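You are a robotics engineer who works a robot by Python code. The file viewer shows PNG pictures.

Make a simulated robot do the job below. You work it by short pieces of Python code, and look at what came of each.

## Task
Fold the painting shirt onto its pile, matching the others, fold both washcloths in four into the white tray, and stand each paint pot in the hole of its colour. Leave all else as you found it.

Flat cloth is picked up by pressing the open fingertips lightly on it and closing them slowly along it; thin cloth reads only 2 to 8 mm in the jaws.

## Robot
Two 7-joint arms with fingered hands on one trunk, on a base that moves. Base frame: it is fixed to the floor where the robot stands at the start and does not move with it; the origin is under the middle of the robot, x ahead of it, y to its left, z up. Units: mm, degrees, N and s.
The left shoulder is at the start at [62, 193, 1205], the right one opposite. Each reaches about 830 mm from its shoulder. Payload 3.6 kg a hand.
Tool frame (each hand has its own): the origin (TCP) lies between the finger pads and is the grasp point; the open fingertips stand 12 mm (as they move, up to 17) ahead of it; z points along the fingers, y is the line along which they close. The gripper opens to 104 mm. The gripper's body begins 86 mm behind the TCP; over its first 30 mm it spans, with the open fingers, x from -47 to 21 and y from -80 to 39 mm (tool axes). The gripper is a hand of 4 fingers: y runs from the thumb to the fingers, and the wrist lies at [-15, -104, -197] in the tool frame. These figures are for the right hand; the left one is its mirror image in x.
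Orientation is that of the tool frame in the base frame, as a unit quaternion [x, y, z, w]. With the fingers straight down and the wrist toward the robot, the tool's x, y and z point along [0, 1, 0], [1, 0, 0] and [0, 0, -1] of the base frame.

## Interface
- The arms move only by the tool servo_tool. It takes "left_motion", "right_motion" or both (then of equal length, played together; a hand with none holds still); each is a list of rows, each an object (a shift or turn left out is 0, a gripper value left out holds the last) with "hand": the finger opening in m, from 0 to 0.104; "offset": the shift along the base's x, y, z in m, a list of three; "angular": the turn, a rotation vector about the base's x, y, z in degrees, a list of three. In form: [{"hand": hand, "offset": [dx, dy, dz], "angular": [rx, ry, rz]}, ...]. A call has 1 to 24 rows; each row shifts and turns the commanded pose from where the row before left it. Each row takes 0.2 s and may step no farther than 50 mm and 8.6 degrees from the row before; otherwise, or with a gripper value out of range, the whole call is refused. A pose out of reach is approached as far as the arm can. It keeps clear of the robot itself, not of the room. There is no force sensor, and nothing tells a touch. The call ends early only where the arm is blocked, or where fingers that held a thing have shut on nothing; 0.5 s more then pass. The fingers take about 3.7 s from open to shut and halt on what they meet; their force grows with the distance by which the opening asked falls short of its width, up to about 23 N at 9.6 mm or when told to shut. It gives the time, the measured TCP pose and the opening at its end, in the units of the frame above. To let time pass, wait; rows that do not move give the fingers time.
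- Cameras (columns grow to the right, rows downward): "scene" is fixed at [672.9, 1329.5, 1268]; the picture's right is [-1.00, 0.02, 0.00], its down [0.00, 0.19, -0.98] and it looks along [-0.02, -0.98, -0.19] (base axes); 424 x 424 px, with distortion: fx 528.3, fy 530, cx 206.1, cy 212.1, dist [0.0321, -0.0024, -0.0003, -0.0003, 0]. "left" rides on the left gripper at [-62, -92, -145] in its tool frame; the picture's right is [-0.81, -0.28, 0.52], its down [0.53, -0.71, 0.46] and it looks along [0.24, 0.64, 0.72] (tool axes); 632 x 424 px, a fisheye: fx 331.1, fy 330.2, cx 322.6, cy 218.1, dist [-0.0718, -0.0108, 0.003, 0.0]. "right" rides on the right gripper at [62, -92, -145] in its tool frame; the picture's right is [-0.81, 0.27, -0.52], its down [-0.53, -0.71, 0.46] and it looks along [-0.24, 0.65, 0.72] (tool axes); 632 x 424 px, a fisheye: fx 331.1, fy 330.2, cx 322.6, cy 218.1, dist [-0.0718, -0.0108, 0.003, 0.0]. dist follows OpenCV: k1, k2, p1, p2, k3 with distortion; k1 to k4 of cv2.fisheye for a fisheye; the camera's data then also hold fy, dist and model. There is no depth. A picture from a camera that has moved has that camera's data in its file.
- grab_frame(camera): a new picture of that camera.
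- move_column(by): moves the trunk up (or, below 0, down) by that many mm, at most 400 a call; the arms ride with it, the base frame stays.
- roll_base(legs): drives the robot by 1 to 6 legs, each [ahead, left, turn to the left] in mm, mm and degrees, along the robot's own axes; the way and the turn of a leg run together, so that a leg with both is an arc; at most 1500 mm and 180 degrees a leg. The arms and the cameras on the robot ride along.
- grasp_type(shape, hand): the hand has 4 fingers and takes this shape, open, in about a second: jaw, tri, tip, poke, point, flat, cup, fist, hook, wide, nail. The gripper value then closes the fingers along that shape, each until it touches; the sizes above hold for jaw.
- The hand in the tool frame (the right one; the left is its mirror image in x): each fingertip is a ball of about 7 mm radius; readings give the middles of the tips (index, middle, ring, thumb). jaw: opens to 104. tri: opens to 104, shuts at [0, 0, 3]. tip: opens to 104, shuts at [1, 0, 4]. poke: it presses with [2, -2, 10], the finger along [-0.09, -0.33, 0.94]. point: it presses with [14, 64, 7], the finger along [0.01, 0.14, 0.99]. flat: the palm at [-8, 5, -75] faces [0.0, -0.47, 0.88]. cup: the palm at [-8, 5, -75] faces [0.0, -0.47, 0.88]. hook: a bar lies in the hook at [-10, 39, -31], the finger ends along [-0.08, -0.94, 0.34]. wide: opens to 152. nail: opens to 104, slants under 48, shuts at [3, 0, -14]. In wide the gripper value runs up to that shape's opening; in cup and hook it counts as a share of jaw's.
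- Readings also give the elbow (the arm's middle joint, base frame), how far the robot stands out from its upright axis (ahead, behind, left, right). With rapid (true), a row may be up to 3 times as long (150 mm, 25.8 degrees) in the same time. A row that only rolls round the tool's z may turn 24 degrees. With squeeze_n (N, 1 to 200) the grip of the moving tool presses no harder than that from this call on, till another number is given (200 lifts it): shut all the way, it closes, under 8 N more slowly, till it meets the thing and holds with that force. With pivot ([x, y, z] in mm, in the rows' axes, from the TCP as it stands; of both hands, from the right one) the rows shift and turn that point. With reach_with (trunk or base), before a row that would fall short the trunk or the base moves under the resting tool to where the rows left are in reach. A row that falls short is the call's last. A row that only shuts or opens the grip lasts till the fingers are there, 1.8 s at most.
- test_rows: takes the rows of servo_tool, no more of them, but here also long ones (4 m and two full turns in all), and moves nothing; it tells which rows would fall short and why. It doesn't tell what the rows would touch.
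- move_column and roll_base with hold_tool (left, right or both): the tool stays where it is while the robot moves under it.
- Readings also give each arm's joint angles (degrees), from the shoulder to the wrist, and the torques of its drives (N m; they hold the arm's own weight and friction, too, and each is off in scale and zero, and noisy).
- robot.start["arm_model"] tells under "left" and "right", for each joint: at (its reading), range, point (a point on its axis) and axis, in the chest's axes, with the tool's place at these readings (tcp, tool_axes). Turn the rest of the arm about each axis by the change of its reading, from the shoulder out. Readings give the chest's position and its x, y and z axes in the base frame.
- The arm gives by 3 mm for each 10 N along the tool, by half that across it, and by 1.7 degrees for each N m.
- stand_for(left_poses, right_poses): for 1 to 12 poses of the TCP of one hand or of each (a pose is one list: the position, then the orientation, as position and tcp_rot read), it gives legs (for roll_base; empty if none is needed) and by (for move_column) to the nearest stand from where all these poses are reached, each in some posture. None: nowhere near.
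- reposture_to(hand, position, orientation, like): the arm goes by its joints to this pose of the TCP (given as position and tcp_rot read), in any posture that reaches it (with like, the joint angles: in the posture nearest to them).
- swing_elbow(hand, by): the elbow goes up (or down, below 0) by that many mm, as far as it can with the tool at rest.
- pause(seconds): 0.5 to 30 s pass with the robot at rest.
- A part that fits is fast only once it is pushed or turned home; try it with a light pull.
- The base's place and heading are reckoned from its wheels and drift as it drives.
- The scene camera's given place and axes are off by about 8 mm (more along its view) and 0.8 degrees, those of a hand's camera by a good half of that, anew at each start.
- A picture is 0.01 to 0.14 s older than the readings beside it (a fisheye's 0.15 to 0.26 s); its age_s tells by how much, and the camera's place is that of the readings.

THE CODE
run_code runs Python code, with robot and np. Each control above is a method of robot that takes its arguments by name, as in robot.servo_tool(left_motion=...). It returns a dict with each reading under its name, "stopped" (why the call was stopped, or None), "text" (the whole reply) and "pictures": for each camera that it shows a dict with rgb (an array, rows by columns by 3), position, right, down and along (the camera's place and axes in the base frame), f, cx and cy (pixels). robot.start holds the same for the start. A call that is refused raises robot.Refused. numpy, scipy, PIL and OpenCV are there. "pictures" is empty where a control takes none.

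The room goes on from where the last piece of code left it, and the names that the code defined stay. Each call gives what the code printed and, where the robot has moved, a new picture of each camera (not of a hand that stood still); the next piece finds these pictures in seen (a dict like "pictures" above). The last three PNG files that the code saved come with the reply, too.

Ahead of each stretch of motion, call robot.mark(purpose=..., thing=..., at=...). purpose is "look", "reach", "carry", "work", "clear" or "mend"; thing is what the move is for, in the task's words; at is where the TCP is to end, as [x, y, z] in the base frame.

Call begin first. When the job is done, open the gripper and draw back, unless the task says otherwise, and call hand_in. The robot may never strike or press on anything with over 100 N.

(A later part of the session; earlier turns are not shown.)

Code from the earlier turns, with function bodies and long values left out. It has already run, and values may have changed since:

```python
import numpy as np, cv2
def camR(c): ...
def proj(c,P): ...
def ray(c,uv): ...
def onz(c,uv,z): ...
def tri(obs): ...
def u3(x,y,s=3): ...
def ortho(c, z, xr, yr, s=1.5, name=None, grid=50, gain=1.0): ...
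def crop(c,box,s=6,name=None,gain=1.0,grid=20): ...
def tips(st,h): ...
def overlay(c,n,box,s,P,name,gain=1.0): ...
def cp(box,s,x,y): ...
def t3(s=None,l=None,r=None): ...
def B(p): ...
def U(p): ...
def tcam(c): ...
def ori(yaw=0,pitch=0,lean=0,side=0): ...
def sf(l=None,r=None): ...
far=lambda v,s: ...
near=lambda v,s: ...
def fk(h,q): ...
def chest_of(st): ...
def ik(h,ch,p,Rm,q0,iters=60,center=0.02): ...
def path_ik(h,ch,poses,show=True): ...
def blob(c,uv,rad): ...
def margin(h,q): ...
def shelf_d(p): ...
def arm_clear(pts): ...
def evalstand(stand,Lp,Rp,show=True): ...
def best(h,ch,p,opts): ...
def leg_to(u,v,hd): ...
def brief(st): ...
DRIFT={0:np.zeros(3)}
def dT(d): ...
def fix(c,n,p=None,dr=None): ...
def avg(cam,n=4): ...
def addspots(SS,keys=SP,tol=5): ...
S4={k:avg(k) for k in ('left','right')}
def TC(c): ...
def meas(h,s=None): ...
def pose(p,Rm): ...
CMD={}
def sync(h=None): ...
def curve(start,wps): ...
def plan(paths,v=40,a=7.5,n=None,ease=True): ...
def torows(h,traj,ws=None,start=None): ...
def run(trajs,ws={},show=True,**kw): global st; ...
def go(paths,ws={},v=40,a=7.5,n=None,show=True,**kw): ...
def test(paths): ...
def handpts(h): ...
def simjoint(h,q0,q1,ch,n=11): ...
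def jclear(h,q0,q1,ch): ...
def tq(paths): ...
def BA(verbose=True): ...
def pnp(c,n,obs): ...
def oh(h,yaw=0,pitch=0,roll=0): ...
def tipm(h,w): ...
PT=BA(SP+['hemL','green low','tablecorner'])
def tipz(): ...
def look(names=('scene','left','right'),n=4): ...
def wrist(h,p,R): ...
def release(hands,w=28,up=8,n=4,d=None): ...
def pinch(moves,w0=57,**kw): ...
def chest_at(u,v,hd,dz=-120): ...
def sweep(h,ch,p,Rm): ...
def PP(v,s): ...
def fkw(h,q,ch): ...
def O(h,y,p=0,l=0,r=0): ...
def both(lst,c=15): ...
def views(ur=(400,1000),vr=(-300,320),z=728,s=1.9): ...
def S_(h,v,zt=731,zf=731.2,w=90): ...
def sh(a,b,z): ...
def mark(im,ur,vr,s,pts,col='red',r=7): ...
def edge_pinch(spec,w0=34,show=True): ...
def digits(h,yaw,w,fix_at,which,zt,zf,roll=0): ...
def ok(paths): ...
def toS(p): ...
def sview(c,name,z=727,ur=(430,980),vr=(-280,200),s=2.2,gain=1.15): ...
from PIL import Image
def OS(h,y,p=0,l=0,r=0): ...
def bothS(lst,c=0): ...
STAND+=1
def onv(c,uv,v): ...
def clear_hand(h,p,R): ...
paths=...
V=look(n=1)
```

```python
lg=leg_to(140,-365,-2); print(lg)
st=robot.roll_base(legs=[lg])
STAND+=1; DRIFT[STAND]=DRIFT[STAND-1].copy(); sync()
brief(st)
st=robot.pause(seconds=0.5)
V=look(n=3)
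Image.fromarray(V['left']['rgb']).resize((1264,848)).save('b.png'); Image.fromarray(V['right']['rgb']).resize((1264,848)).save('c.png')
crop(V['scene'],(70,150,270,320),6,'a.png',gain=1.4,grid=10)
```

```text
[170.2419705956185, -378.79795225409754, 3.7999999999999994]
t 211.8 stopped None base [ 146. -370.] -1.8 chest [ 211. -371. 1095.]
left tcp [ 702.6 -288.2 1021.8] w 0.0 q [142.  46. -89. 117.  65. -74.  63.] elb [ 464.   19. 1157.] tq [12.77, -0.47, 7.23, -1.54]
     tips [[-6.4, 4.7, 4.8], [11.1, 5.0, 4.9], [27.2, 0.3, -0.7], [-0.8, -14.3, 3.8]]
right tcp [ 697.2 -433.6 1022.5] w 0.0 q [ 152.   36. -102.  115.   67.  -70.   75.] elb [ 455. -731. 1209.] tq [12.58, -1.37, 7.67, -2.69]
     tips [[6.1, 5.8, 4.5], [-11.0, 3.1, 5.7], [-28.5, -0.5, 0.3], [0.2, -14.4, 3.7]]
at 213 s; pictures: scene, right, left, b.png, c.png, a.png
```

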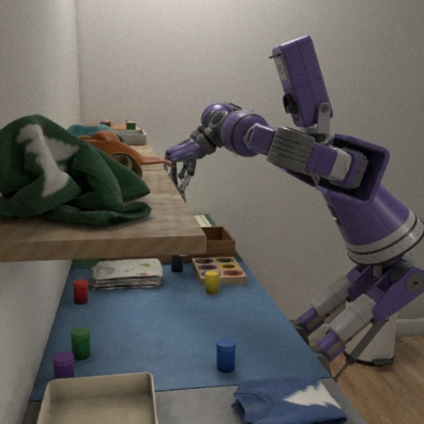

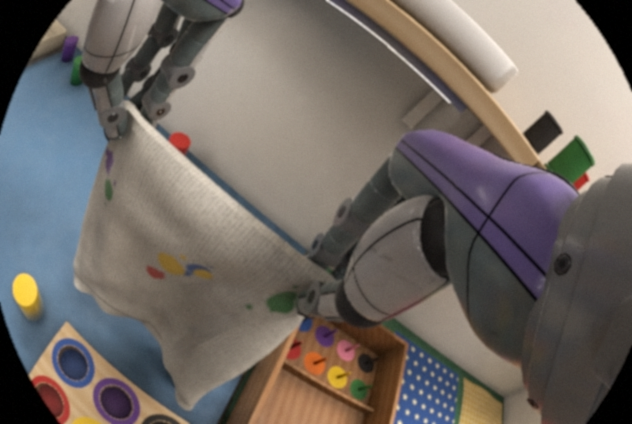

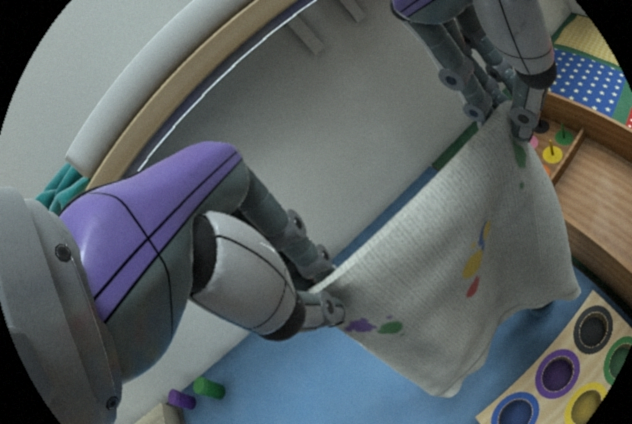

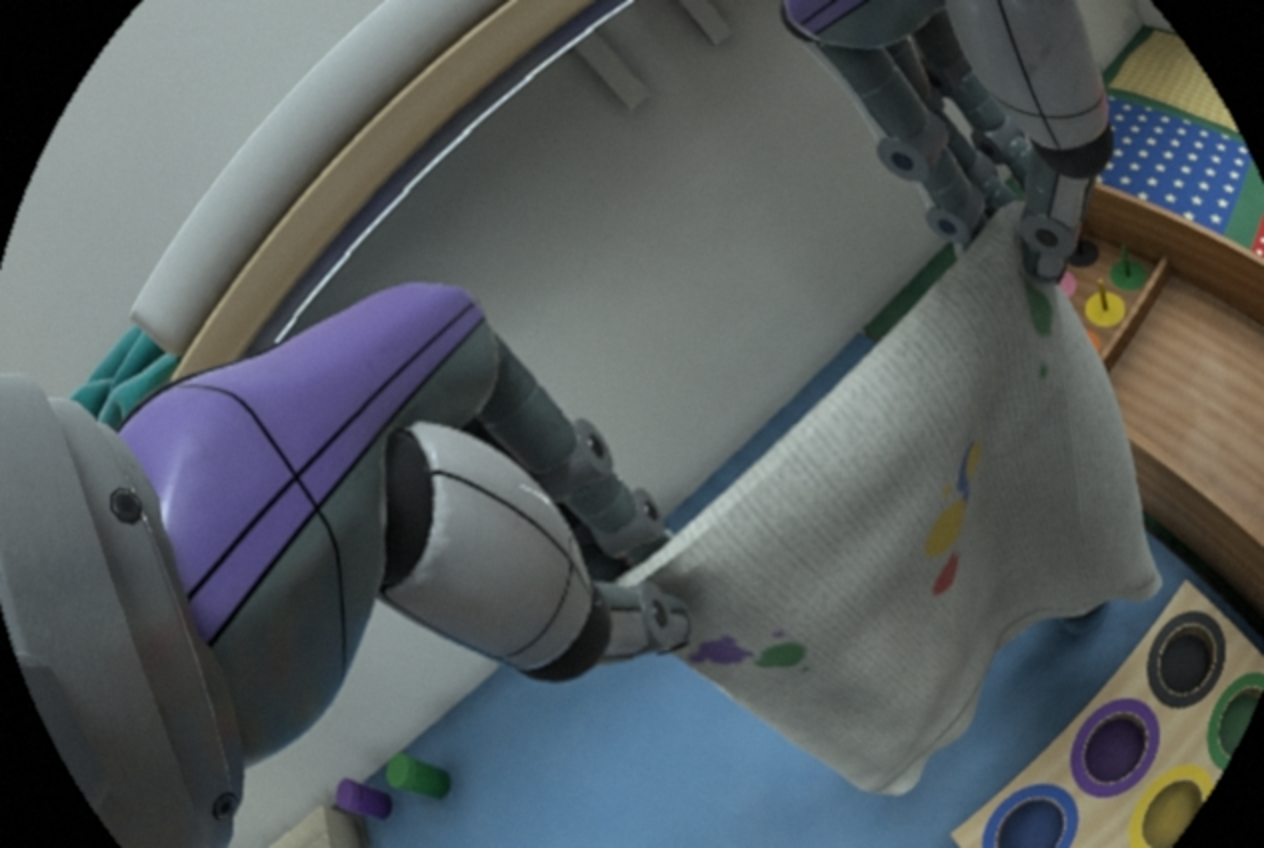

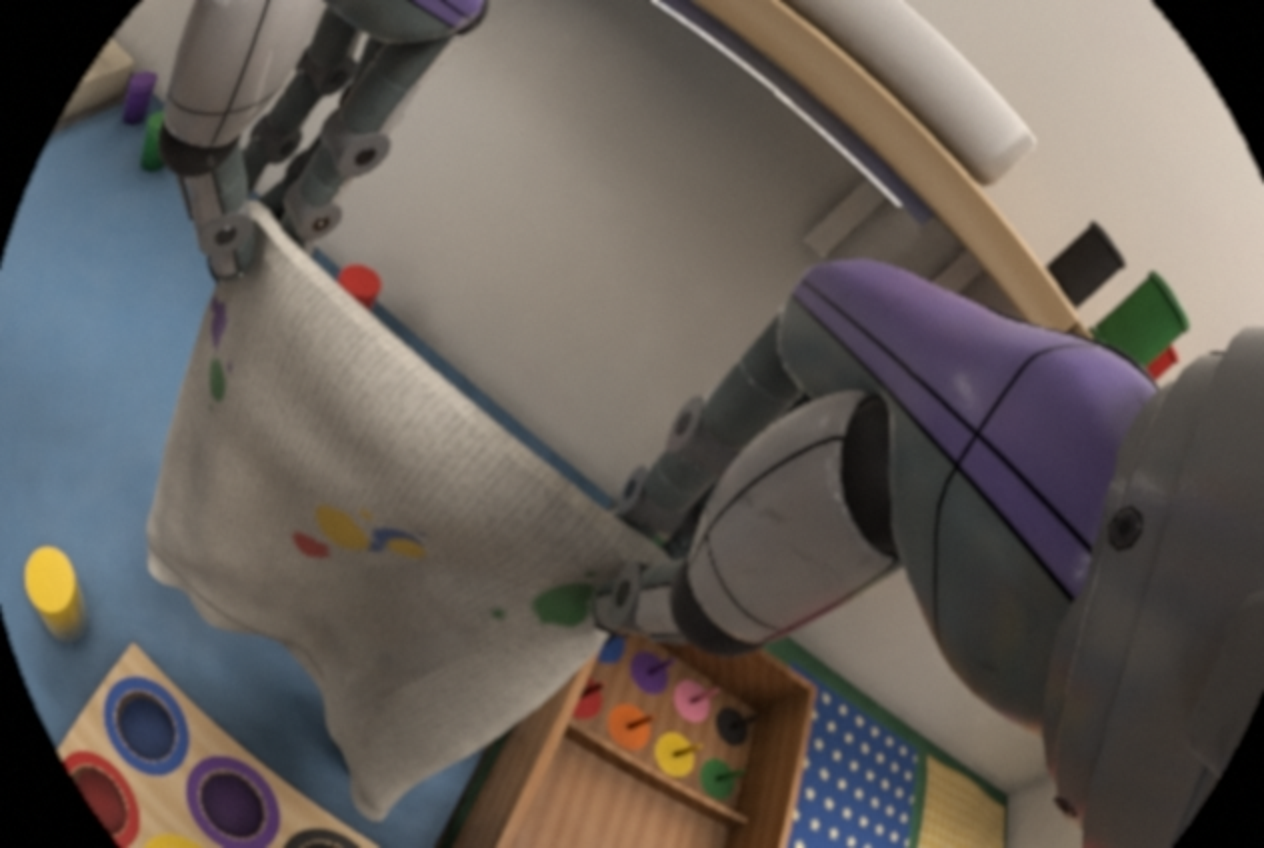

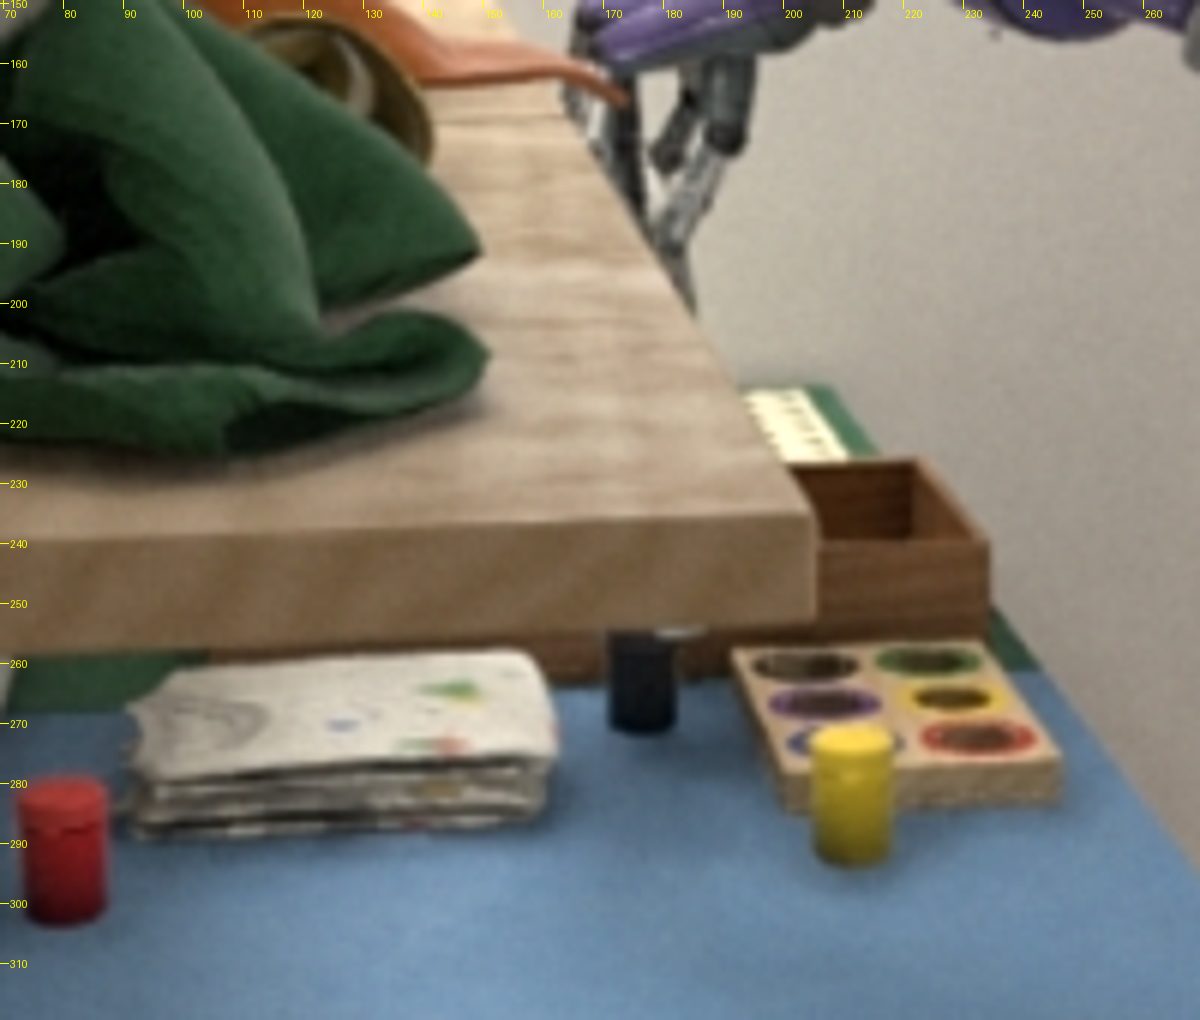

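```python
cl=TC(V['left']); cr=TC(V['right'])
print(DRIFT)
print('L purple',onz(cl,(1115/2-.25,747/2-.25),746.5),'black',onz(cl,(1186/2-.25,659/2-.25),746.5))
print('R blue',onz(cr,(146/2-.25,725/2-.25),746.5),'purple',onz(cr,(233/2-.25,802/2-.25),746.5))
print('R red top',onz(cr,(359/2-.25,282/2-.25),781),'yellow top',onz(cr,(51/2-.25,579/2-.25),781))
print('L green top',onz(cl,(402/2-.25,773/2-.25),781))
print({k:np.round(U(v)).tolist() for k,v in PT.items()})
c4=dict(S4['right']); print(c4.keys(),c4.get('stand'))
c4=dict(S4['left']); c4.setdefault('name','left')
ortho(TC(c4),757,(660,1020),(-520,-200),3,'a.png',grid=20,gain=1.1)
c5=dict(S4['right']); c5.setdefault('name','right')
ortho(TC(c5),757,(660,1020),(-520,-200),3,'b.png',grid=20,gain=1.1)
```

```text
{0: array([0., 0., 0.]), 1: array([-0.3,  0.8, -0. ]), 2: array([-0.3,  0.8, -0. ]), 3: array([-0.3,  0.8, -0. ]), 4: array([-0.3,  0.8, -0. ]), 5: array([-0.3,  0.8, -0. ])}
L purple [ 597.6 -379.8  746.5] black [ 597.6 -447.2  746.5]
R blue [ 596.9 -313.2  746.5] purple [ 598.1 -380.6  746.5]
R red top [ 976.4 -197.7  781. ] yellow top [ 609.4 -220.   781. ]
L green top [947.4 119.4 781. ]
{'Lmid': [389.0, 137.0, 1372.0], 'Lthumb': [271.0, 143.0, 1374.0], 'Ridx': [389.0, -131.0, 1333.0], 'Rmid': [389.0, -148.0, 1331.0], 'Rthumb': [273.0, -120.0, 1333.0], 'blue spot': [758.0, 34.0, 726.0], 'green low': [624.0, 72.0, 726.0], 'green spot': [650.0, -57.0, 726.0], 'hemL': [471.0, 181.0, 725.0], 'hemR': [470.0, -147.0, 726.0], 'holeK': [597.0, -450.0, 747.0], 'holeP': [596.0, -382.0, 746.0], 'holeR': [527.0, -314.0, 746.0], 'holeY': [526.0, -382.0, 746.0], 'neckL': [916.0, 75.0, 726.0], 'neckR': [918.0, -39.0, 726.0], 'orangetip': [754.0, 181.0, 1142.0], 'pileblue': [852.0, -349.0, 757.0], 'pilegreen': [793.0, -399.0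, 758.0], 'potB': [654.0, 226.0, 781.0], 'potG': [954.0, 125.0, 781.0], 'potP': [979.0, 233.0, 781.0], 'potR': [979.0, -198.0, 781.0], 'potY': [608.0, -220.0, 781.0], 'purple up': [772.0, -66.0, 725.0], 'red spot low': [587.0, 17.0, 726.0], 'red spot up': [765.0, -43.0, 726.0], 'slLbot': [718.0, 219.0, 726.0], 'slRbot': [718.0, -187.0, 726.0], 'slRtop': [806.0, -241.0, 726.0], 'tablecorner': [448.0, 291.0, 721.0], 'yellow up': [795.0, -55.0, 726.0]}
dict_keys(['position', 'right', 'down', 'along', 'f', 'cx', 'cy', 'fy', 'dist', 'model', 'age_s', 'rgb', 'stand', 'name']) 1
at 213 s; pictures: a.png, b.png
```

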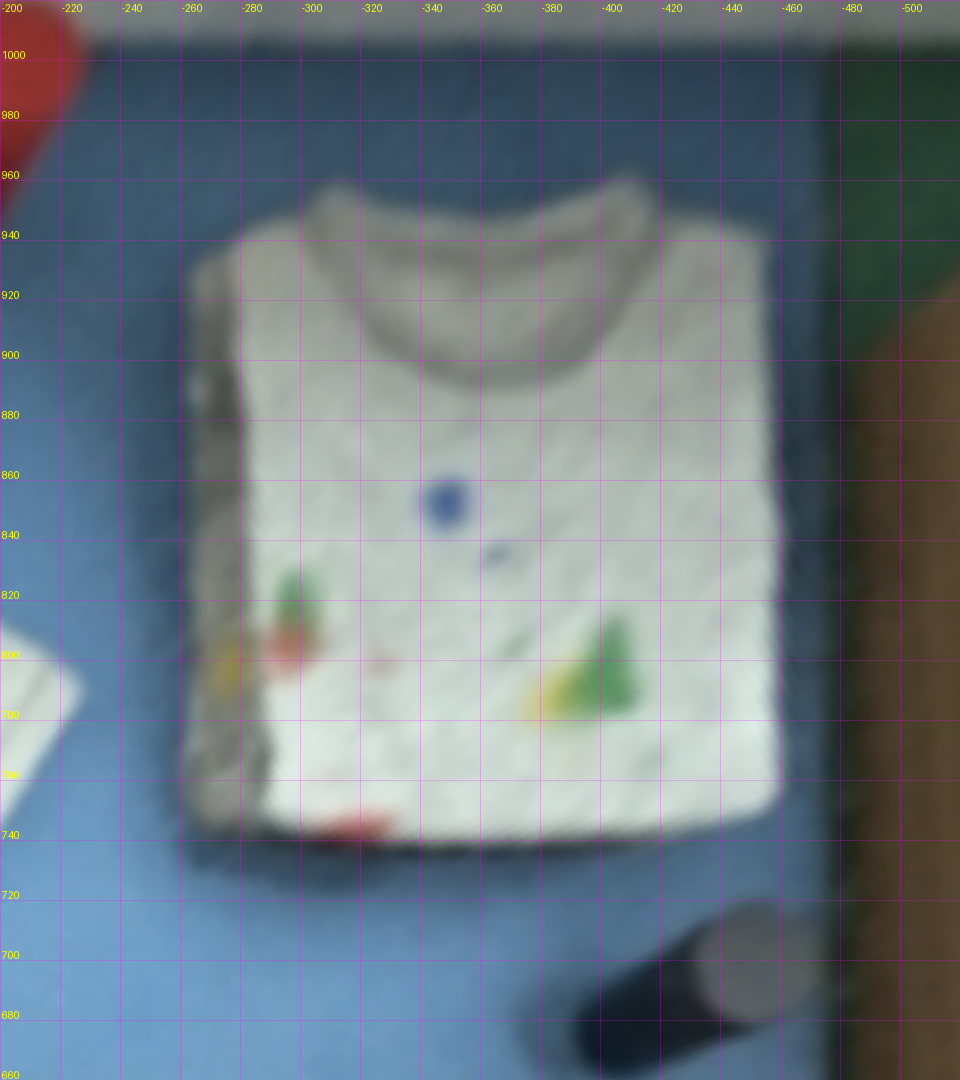

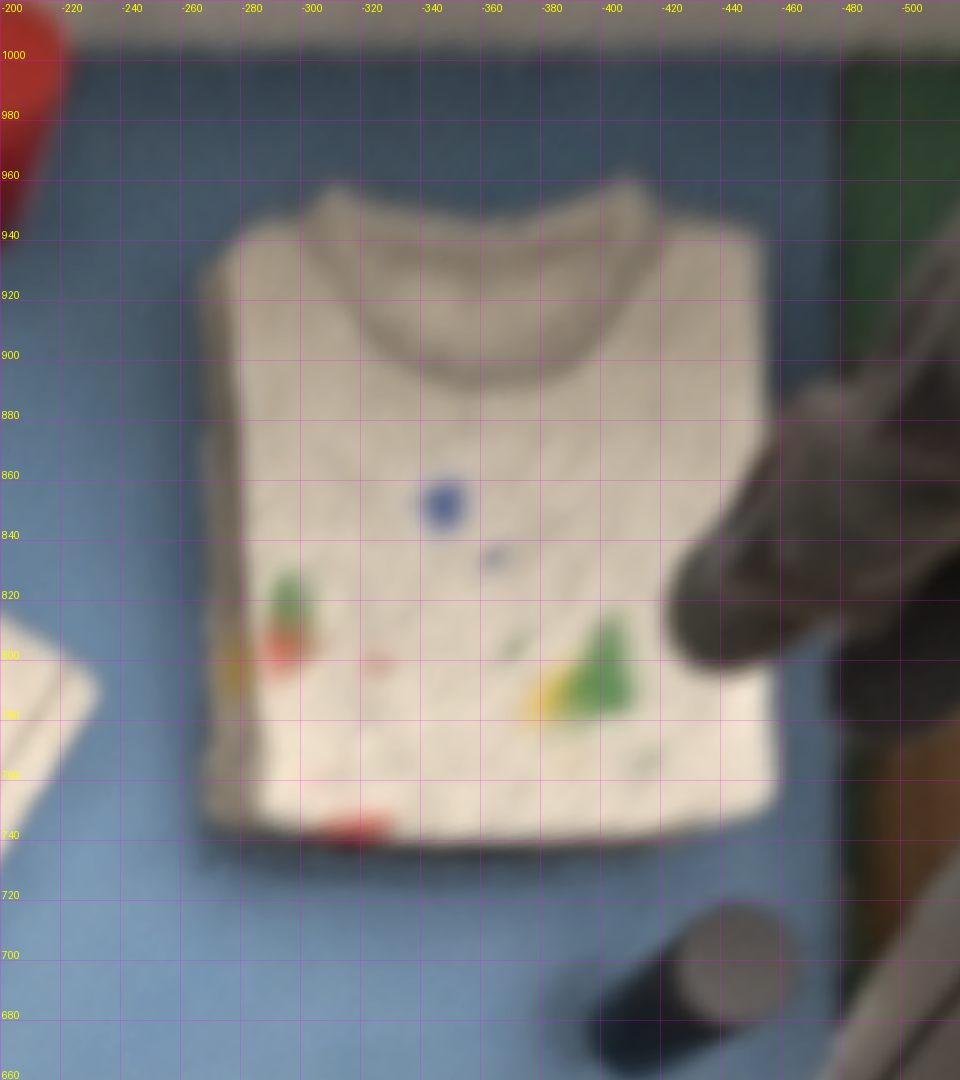

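```python
def bothC(lst):
    return {h:[((u+s*du,c+s*hf,z),O(h,*o)) for u,du,c,hf,z,o in lst] for h,s in (('left',1),('right',-1))}
goin=bothC([(732,1,-362,73,1012,(12,28,0,2)),(790,0,-363,73,993,(12,47,0,2)),(880,-1,-363,73,983,(12,52,0,2)),(972,-2,-363,73,972,(12,51,0,2))])
layp=bothC([(960,-2,-363,73,953,(12,49,0,2)),(922,-2,-364,73,938,(12,45,0,2)),(878,-2,-365,73,900,(12,38,0,2)),(822,-2,-367,73,836,(12,28,0,2)),(785,-2,-369,73,800,(12,22,0,2))])
tr=plan(goin,v=30)
for h in tr:
    print(h,len(tr[h]),[round(clear_hand(h,*x)) for x in tr[h]])
ok(goin)
print(tq({h:goin[h]+layp[h] for h in goin}))
print(handpts('right'))
```

```text
left 13 [42, 39, 38, 40, 44, 48, 37, 39, 43, 46, 49, 52, 54]
right 13 [43, 40, 38, 40, 44, 48, 37, 39, 43, 46, 49, 52, 54]
['every row is in reach']
[[ -47  -68   11]
 [ -47   74   11]
 [ -47   74  -50]
 [ -47   39 -116]
 [ -47  -80 -116]
 [  24  -68   11]
 [  24   74   11]
 [  24   74  -50]
 [  24   39 -116]
 [  24  -80 -116]
 [  62  -92 -145]
 [  80 -105 -160]]
at 213 s; pictures: scene
```

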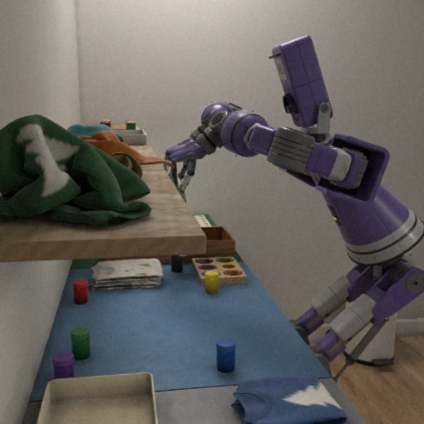

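```python
st=go(goin,v=28)
V=look(n=2)
crop(V['scene'],(60,230,200,320),9,'a.png',gain=1.5,grid=10)
```

```text
left err [-0.1 -1.1 -0.7] 0.2 deg
right err [ 0.2 -0.9 -0.2] 0.3 deg
t 215.9 stopped None base [ 146. -370.] -1.8 chest [ 211. -372. 1095.]
left tcp [ 970.1 -291.7  971.3] w 0.0 q [117.  28. -91.  67. -11. -32.  98.] elb [ 524.  -70. 1049.] tq [18.57, 1.33, 7.19, 0.41]
     tips [[-6.4, 4.7, 4.8], [11.1, 5.0, 4.9], [27.2, 0.3, -0.7], [-0.2, -12.5, 4.0]]
right tcp [ 974.5 -437.6  971.8] w 0.0 q [ 123.   19. -103.   60.  -11.  -30.  110.] elb [ 524. -646. 1073.] tq [17.32, 0.33, 7.47, -1.3]
     tips [[6.1, 5.8, 4.5], [-11.1, 2.5, 5.4], [-28.5, -0.5, 0.3], [-0.2, -12.7, 4.7]]
NOTE ["left joints allow a turn about the tool's z of: [80.0, -100.0]", "right joints allow a turn about the tool's z of: [80.0, -60.0]"]
at 218 s; pictures: scene, right, left, a.png
```

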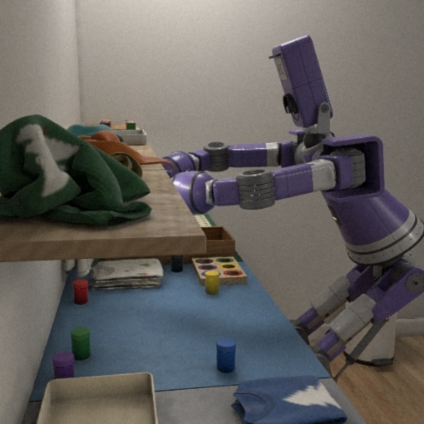

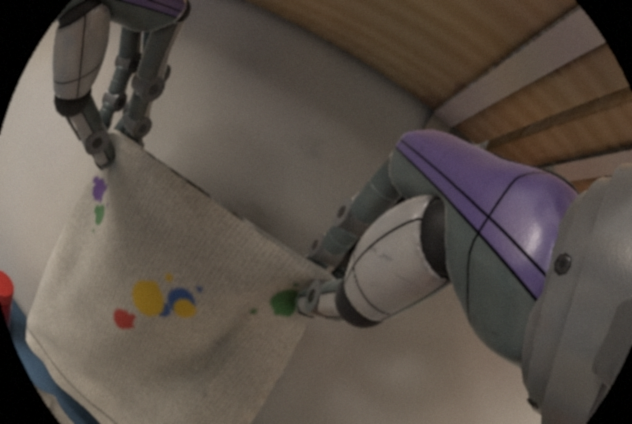

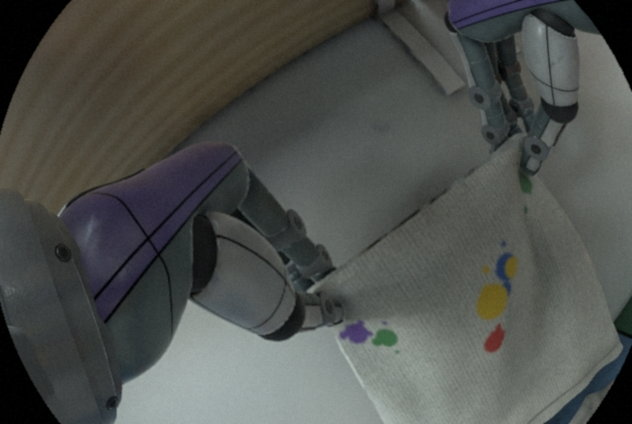

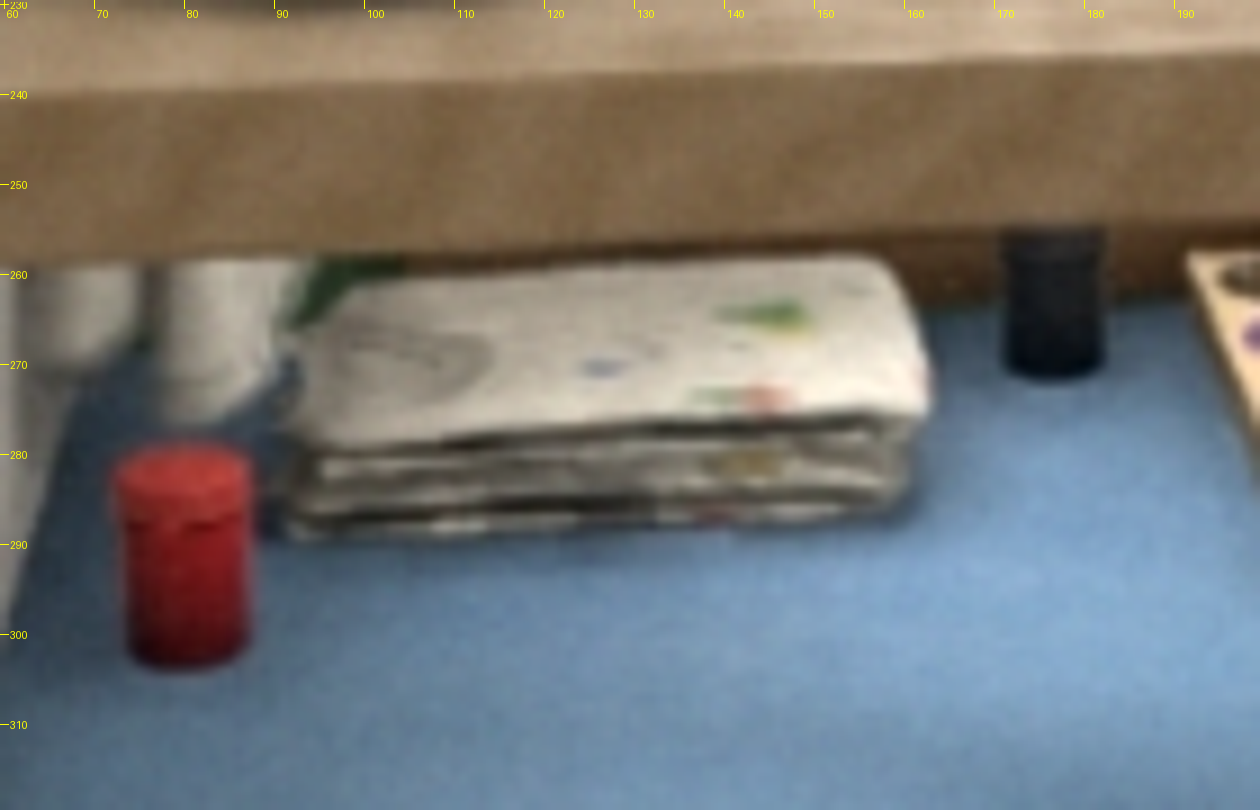

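```python
p1=bothC([(932,-2,-363,73,972,(12,49,0,2)),(903,-2,-364,73,950,(12,45,0,2)),(870,-2,-365,73,912,(12,38,0,2))])
ok(p1)
st=go(p1,v=20)
st=robot.pause(seconds=0.5)
V=look(n=2)
crop(V['scene'],(60,230,200,320),9,'a.png',gain=1.5,grid=10)
```

```text
left err [ 0.1 -0.6 -0.8] 0.2 deg
right err [ 0.3 -0.9 -0.8] 0.2 deg
t 219.6 stopped None base [ 146. -370.] -1.8 chest [ 211. -372. 1095.]
left tcp [ 868.3 -293.3  911.2] w 0.0 q [ 120.   38. -100.   95.    6.  -47.   91.] elb [ 500.  -16. 1062.] tq [16.92, 0.25, 7.61, -0.24]
     tips [[-6.4, 4.7, 4.8], [11.1, 5.0, 4.9], [27.2, 0.3, -0.7], [-0.2, -12.5, 4.0]]
right tcp [ 872.6 -439.7  911.2] w 0.0 q [ 127.   30. -110.   90.    6.  -45.  100.] elb [ 503. -704. 1092.] tq [15.71, 0.04, 8.43, -1.45]
     tips [[6.1, 5.8, 4.5], [-11.1, 2.5, 5.4], [-28.5, -0.5, 0.3], [-0.2, -12.7, 4.7]]
NOTE ["left joints allow a turn about the tool's z of: [150.0, -160.0]", "right joints allow a turn about the tool's z of: [140.0, -120.0]"]
at 222 s; pictures: scene, right, left, a.png
```

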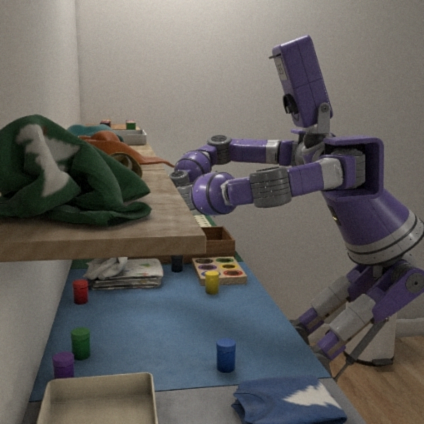

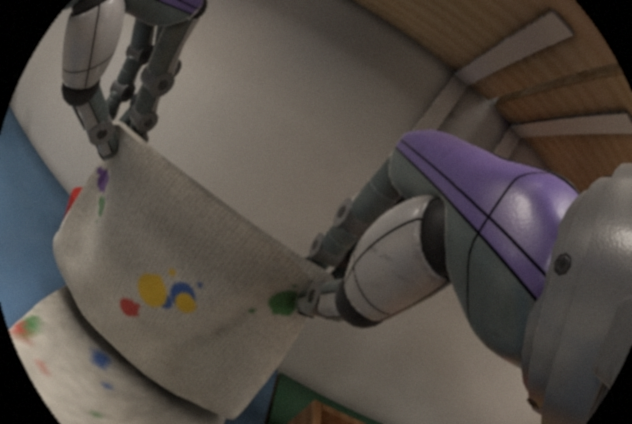

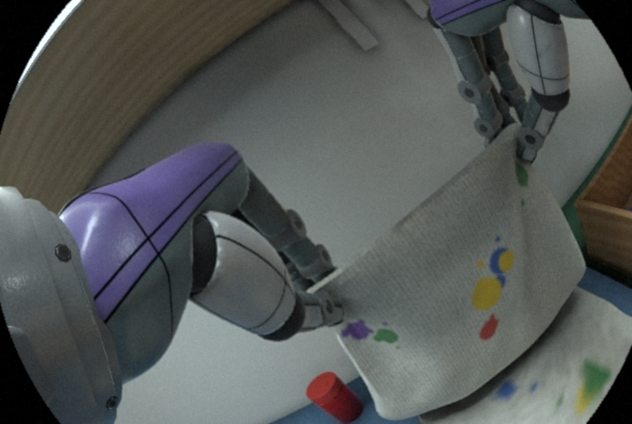

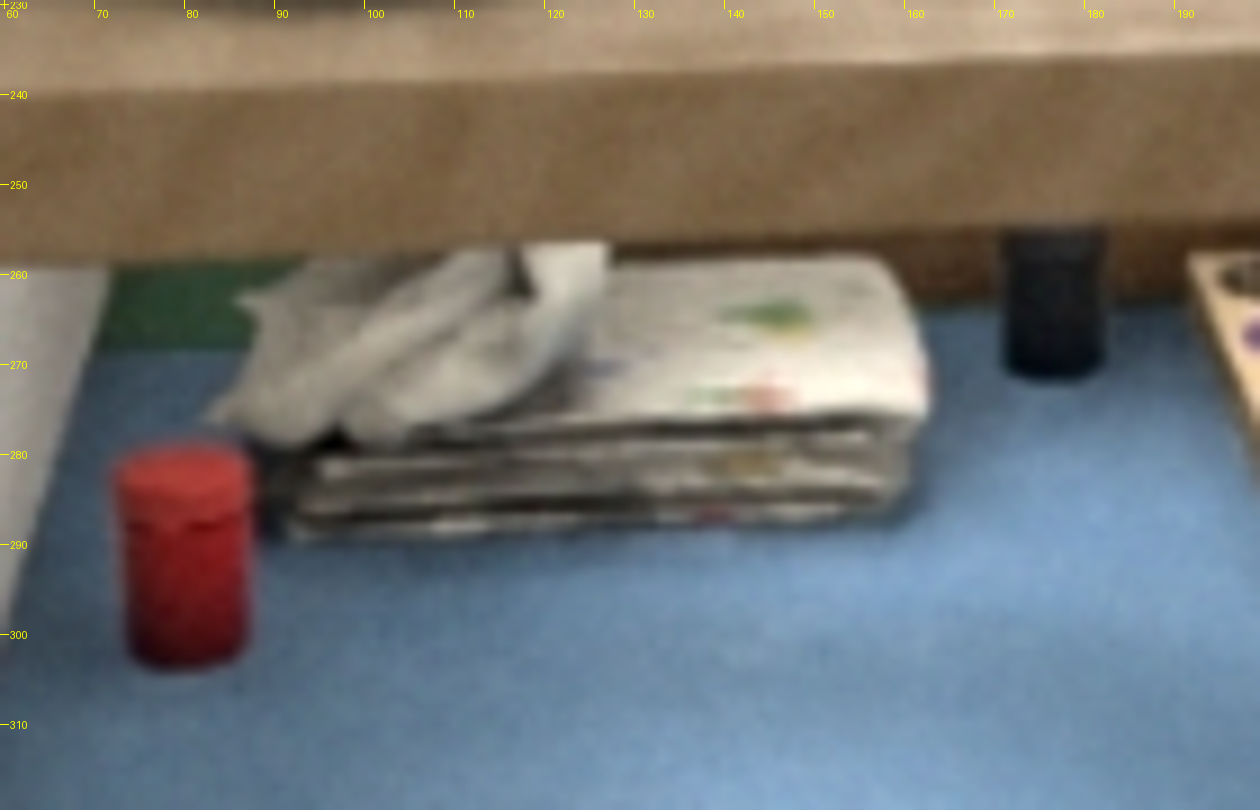

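```python
p1=bothC([(820,-2,-367,73,846,(12,29,0,2)),(788,-2,-369,73,812,(12,23,0,2)),(770,-2,-370,73,795,(12,20,0,2))])
ok(p1)
st=go(p1,v=22)
st=robot.pause(seconds=0.5)
V=look(n=2)
crop(V['scene'],(60,230,200,320),9,'a.png',gain=1.5,grid=10)
ortho(TC(V['left']),765,(660,1020),(-520,-200),3,'b.png',grid=20,gain=1.2); ortho(TC(V['right']),765,(660,1020),(-520,-200),3,'c.png',grid=20,gain=1.3)
```

```text
left err [ 0.2 -0.6 -0.7] 0.2 deg
right err [ 0.2 -1.1 -0.6] 0.4 deg
t 227.0 stopped None base [ 146. -370.] -1.8 chest [ 211. -372. 1095.]
left tcp [ 768.5 -298.4  794.3] w 0.0 q [ 115.   40. -106.  106.   16.  -56.   89.] elb [ 492.   -8. 1040.] tq [14.65, 1.35, 7.19, 1.07]
     tips [[-6.2, 3.7, 5.1], [11.1, 5.0, 4.9], [27.2, 0.3, -0.7], [0.1, -14.1, 3.8]]
right tcp [ 772.6 -444.8  794.4] w 0.0 q [ 125.   32. -118.  102.   17.  -51.   98.] elb [ 496. -716. 1078.] tq [13.81, 0.13, 7.59, -0.69]
     tips [[6.1, 5.8, 4.5], [-11.3, 3.6, 4.9], [-28.5, -0.5, 0.3], [-0.2, -12.7, 4.7]]
NOTE ["left joints allow a turn about the tool's z of: [60.0, -130.0]", "right joints allow a turn about the tool's z of: [160.0, -350.0]"]
at 229 s; pictures: scene, right, left, a.png, b.png, c.png
```

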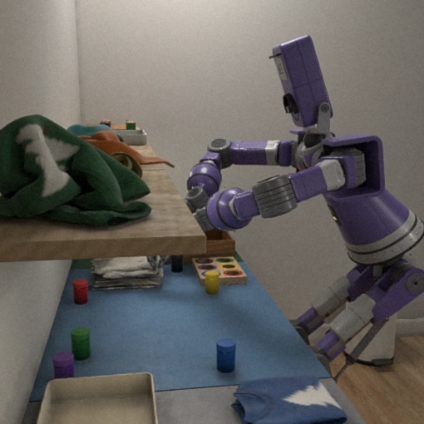

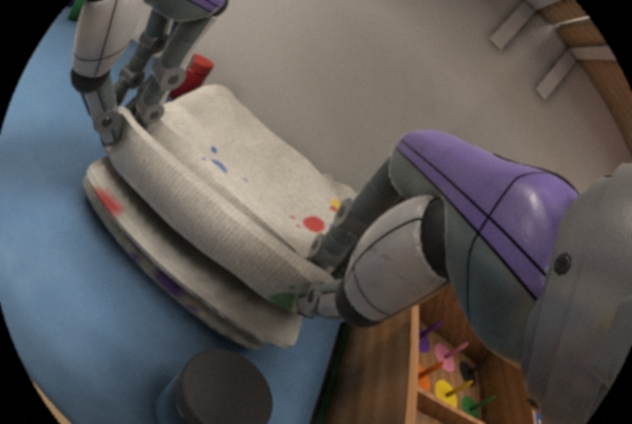

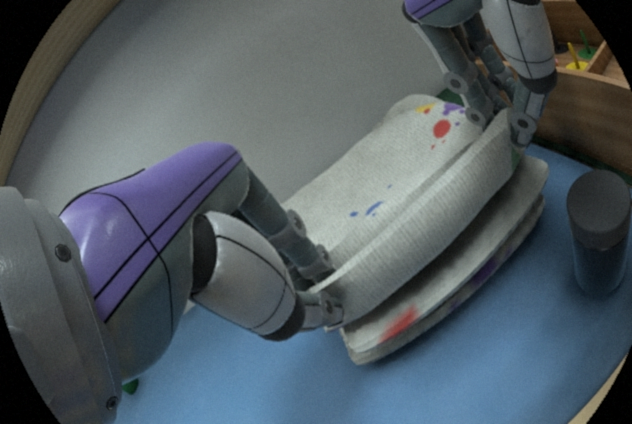

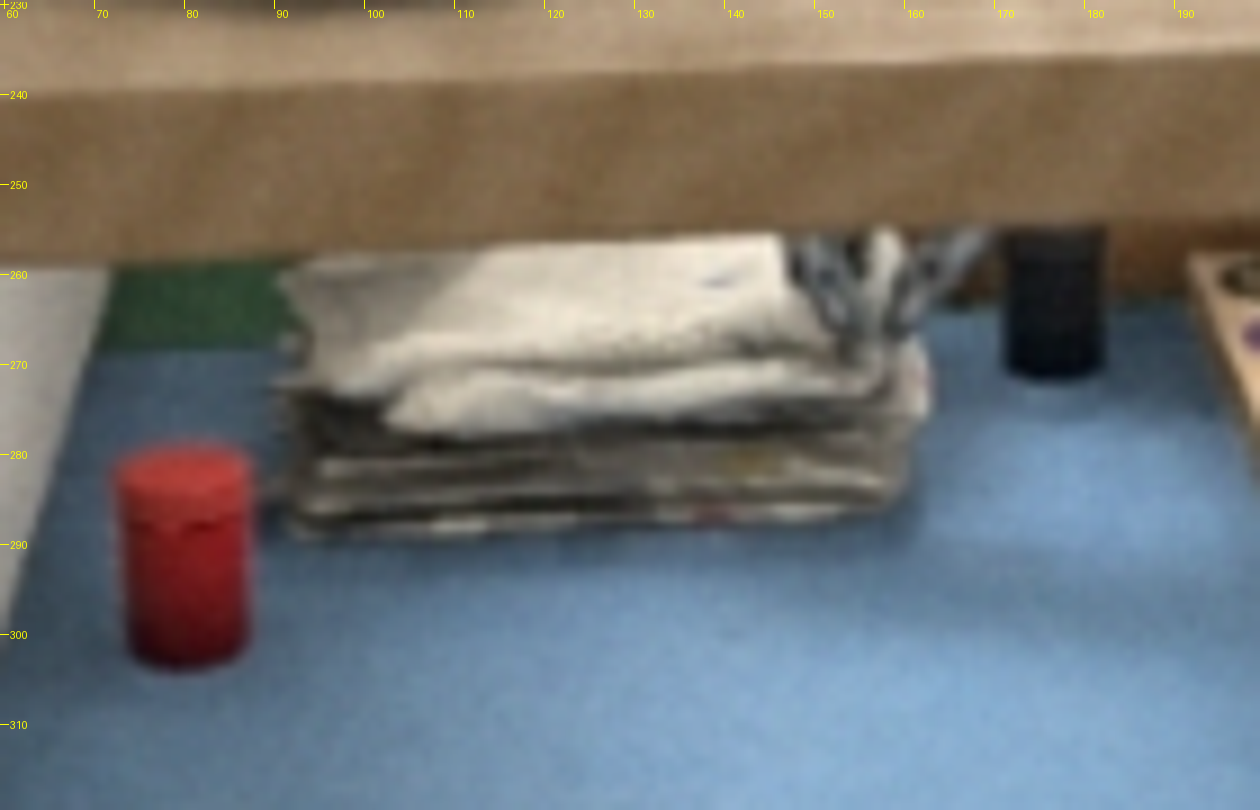

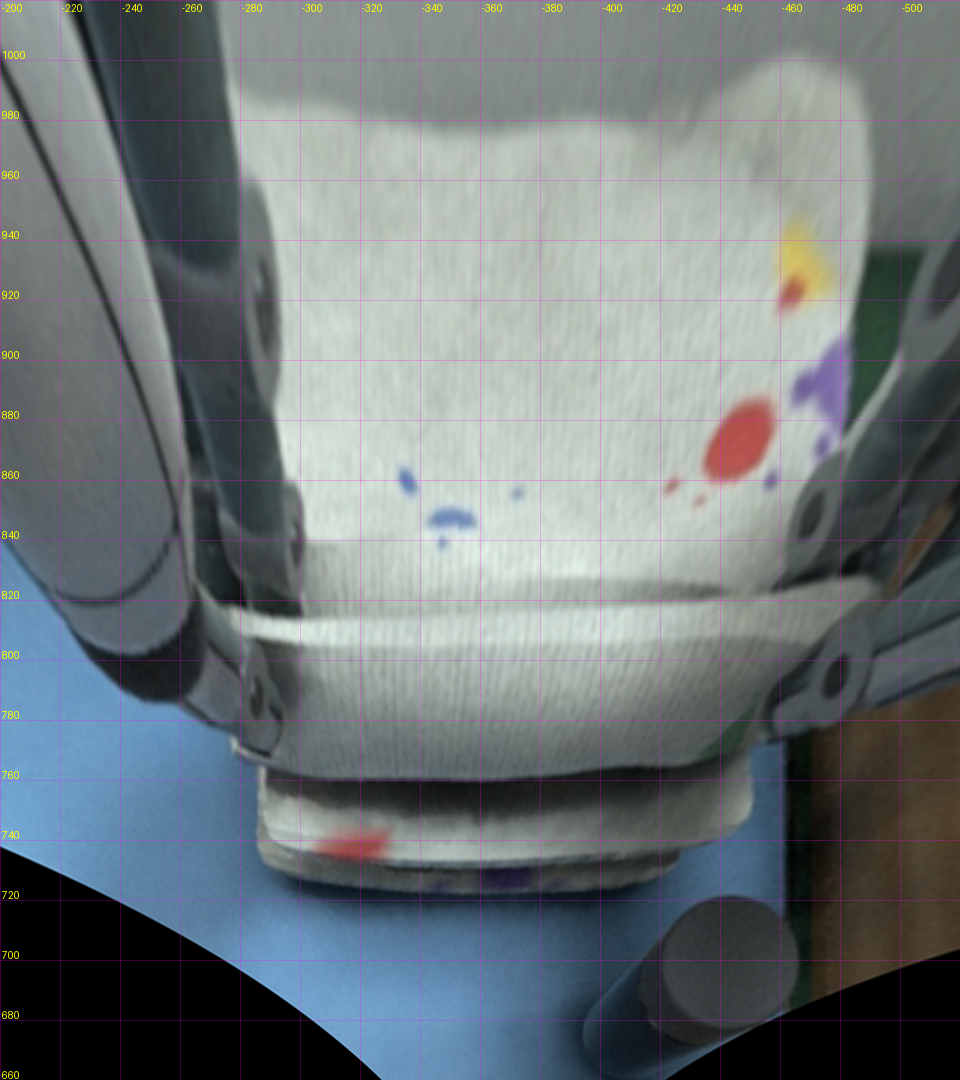

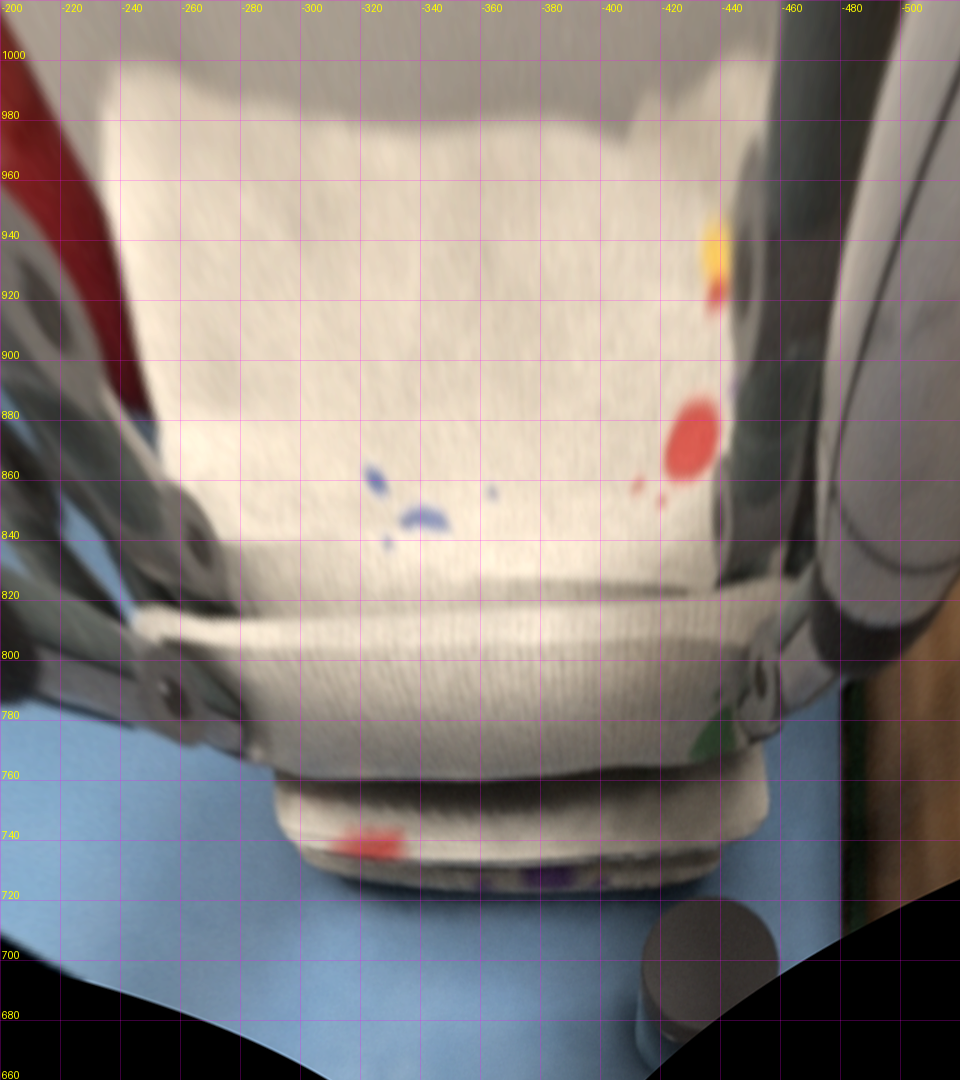

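```python
robot.mark(purpose='clear',thing='painting shirt',at=B((730,-297,850)).tolist())
steps=[(14,0,0,18),(22,-1,0,14),(26,-6,0,9),(26,-15,3,6),(26,-24,14,4),(26,-26,36,4),(26,-26,60,4)]
tr={}
for h in ('left','right'):
    F0=CMD[h][0]+CMD[h][1]@np.array([0,5,4.5]); tr[h]=[]
    for w,du,dz,pt in steps:
        R_=O(h,12,pt,0,2); tr[h].append((F0+[du,0,dz]-R_@np.array([0,(w+15)/2,4]),R_))
st=run(tr,{h:[s[0] for s in steps] for h in tr})
st=robot.pause(seconds=0.5)
V=look(n=3)
crop(V['scene'],(60,230,200,320),9,'a.png',gain=1.5,grid=10)
ortho(TC(V['left']),778,(660,1020),(-520,-200),3,'b.png',grid=20,gain=1.2); ortho(TC(V['right']),778,(660,1020),(-520,-200),3,'c.png',grid=20,gain=1.3)
```

```text
left err [-0.2 -1.  -0.3] 0.2 deg
right err [ 0.4 -0.8 -0.9] 0.4 deg
t 231.8 stopped None base [ 146. -370.] -1.8 chest [ 211. -372. 1095.]
left tcp [ 727.9 -295.7  854.7] w 26.2 q [ 129.   41. -105.  110.   50.  -62.   73.] elb [ 493.   -5. 1103.] tq [14.97, -0.49, 7.38, -0.6]
     tips [[-6.0, 20.0, 4.3], [11.2, 21.2, 4.0], [28.4, 21.5, -0.5], [-0.5, -20.6, 3.0]]
right tcp [ 732.6 -447.6  854.1] w 27.2 q [ 142.   31. -121.  106.   54.  -51.   80.] elb [ 488. -712. 1158.] tq [13.45, -1.32, 7.76, -2.04]
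     tips [[6.1, 20.1, 3.9], [-11.4, 21.5, 3.8], [-28.0, 20.9, -0.1], [0.4, -21.0, 3.0]]
NOTE ["left joints allow a turn about the tool's z of: [190.0, -140.0]", "right joints allow a turn about the tool's z of: [150.0, -30.0]"]
at 232 s; pictures: scene, right, left, a.png, b.png, c.png
```

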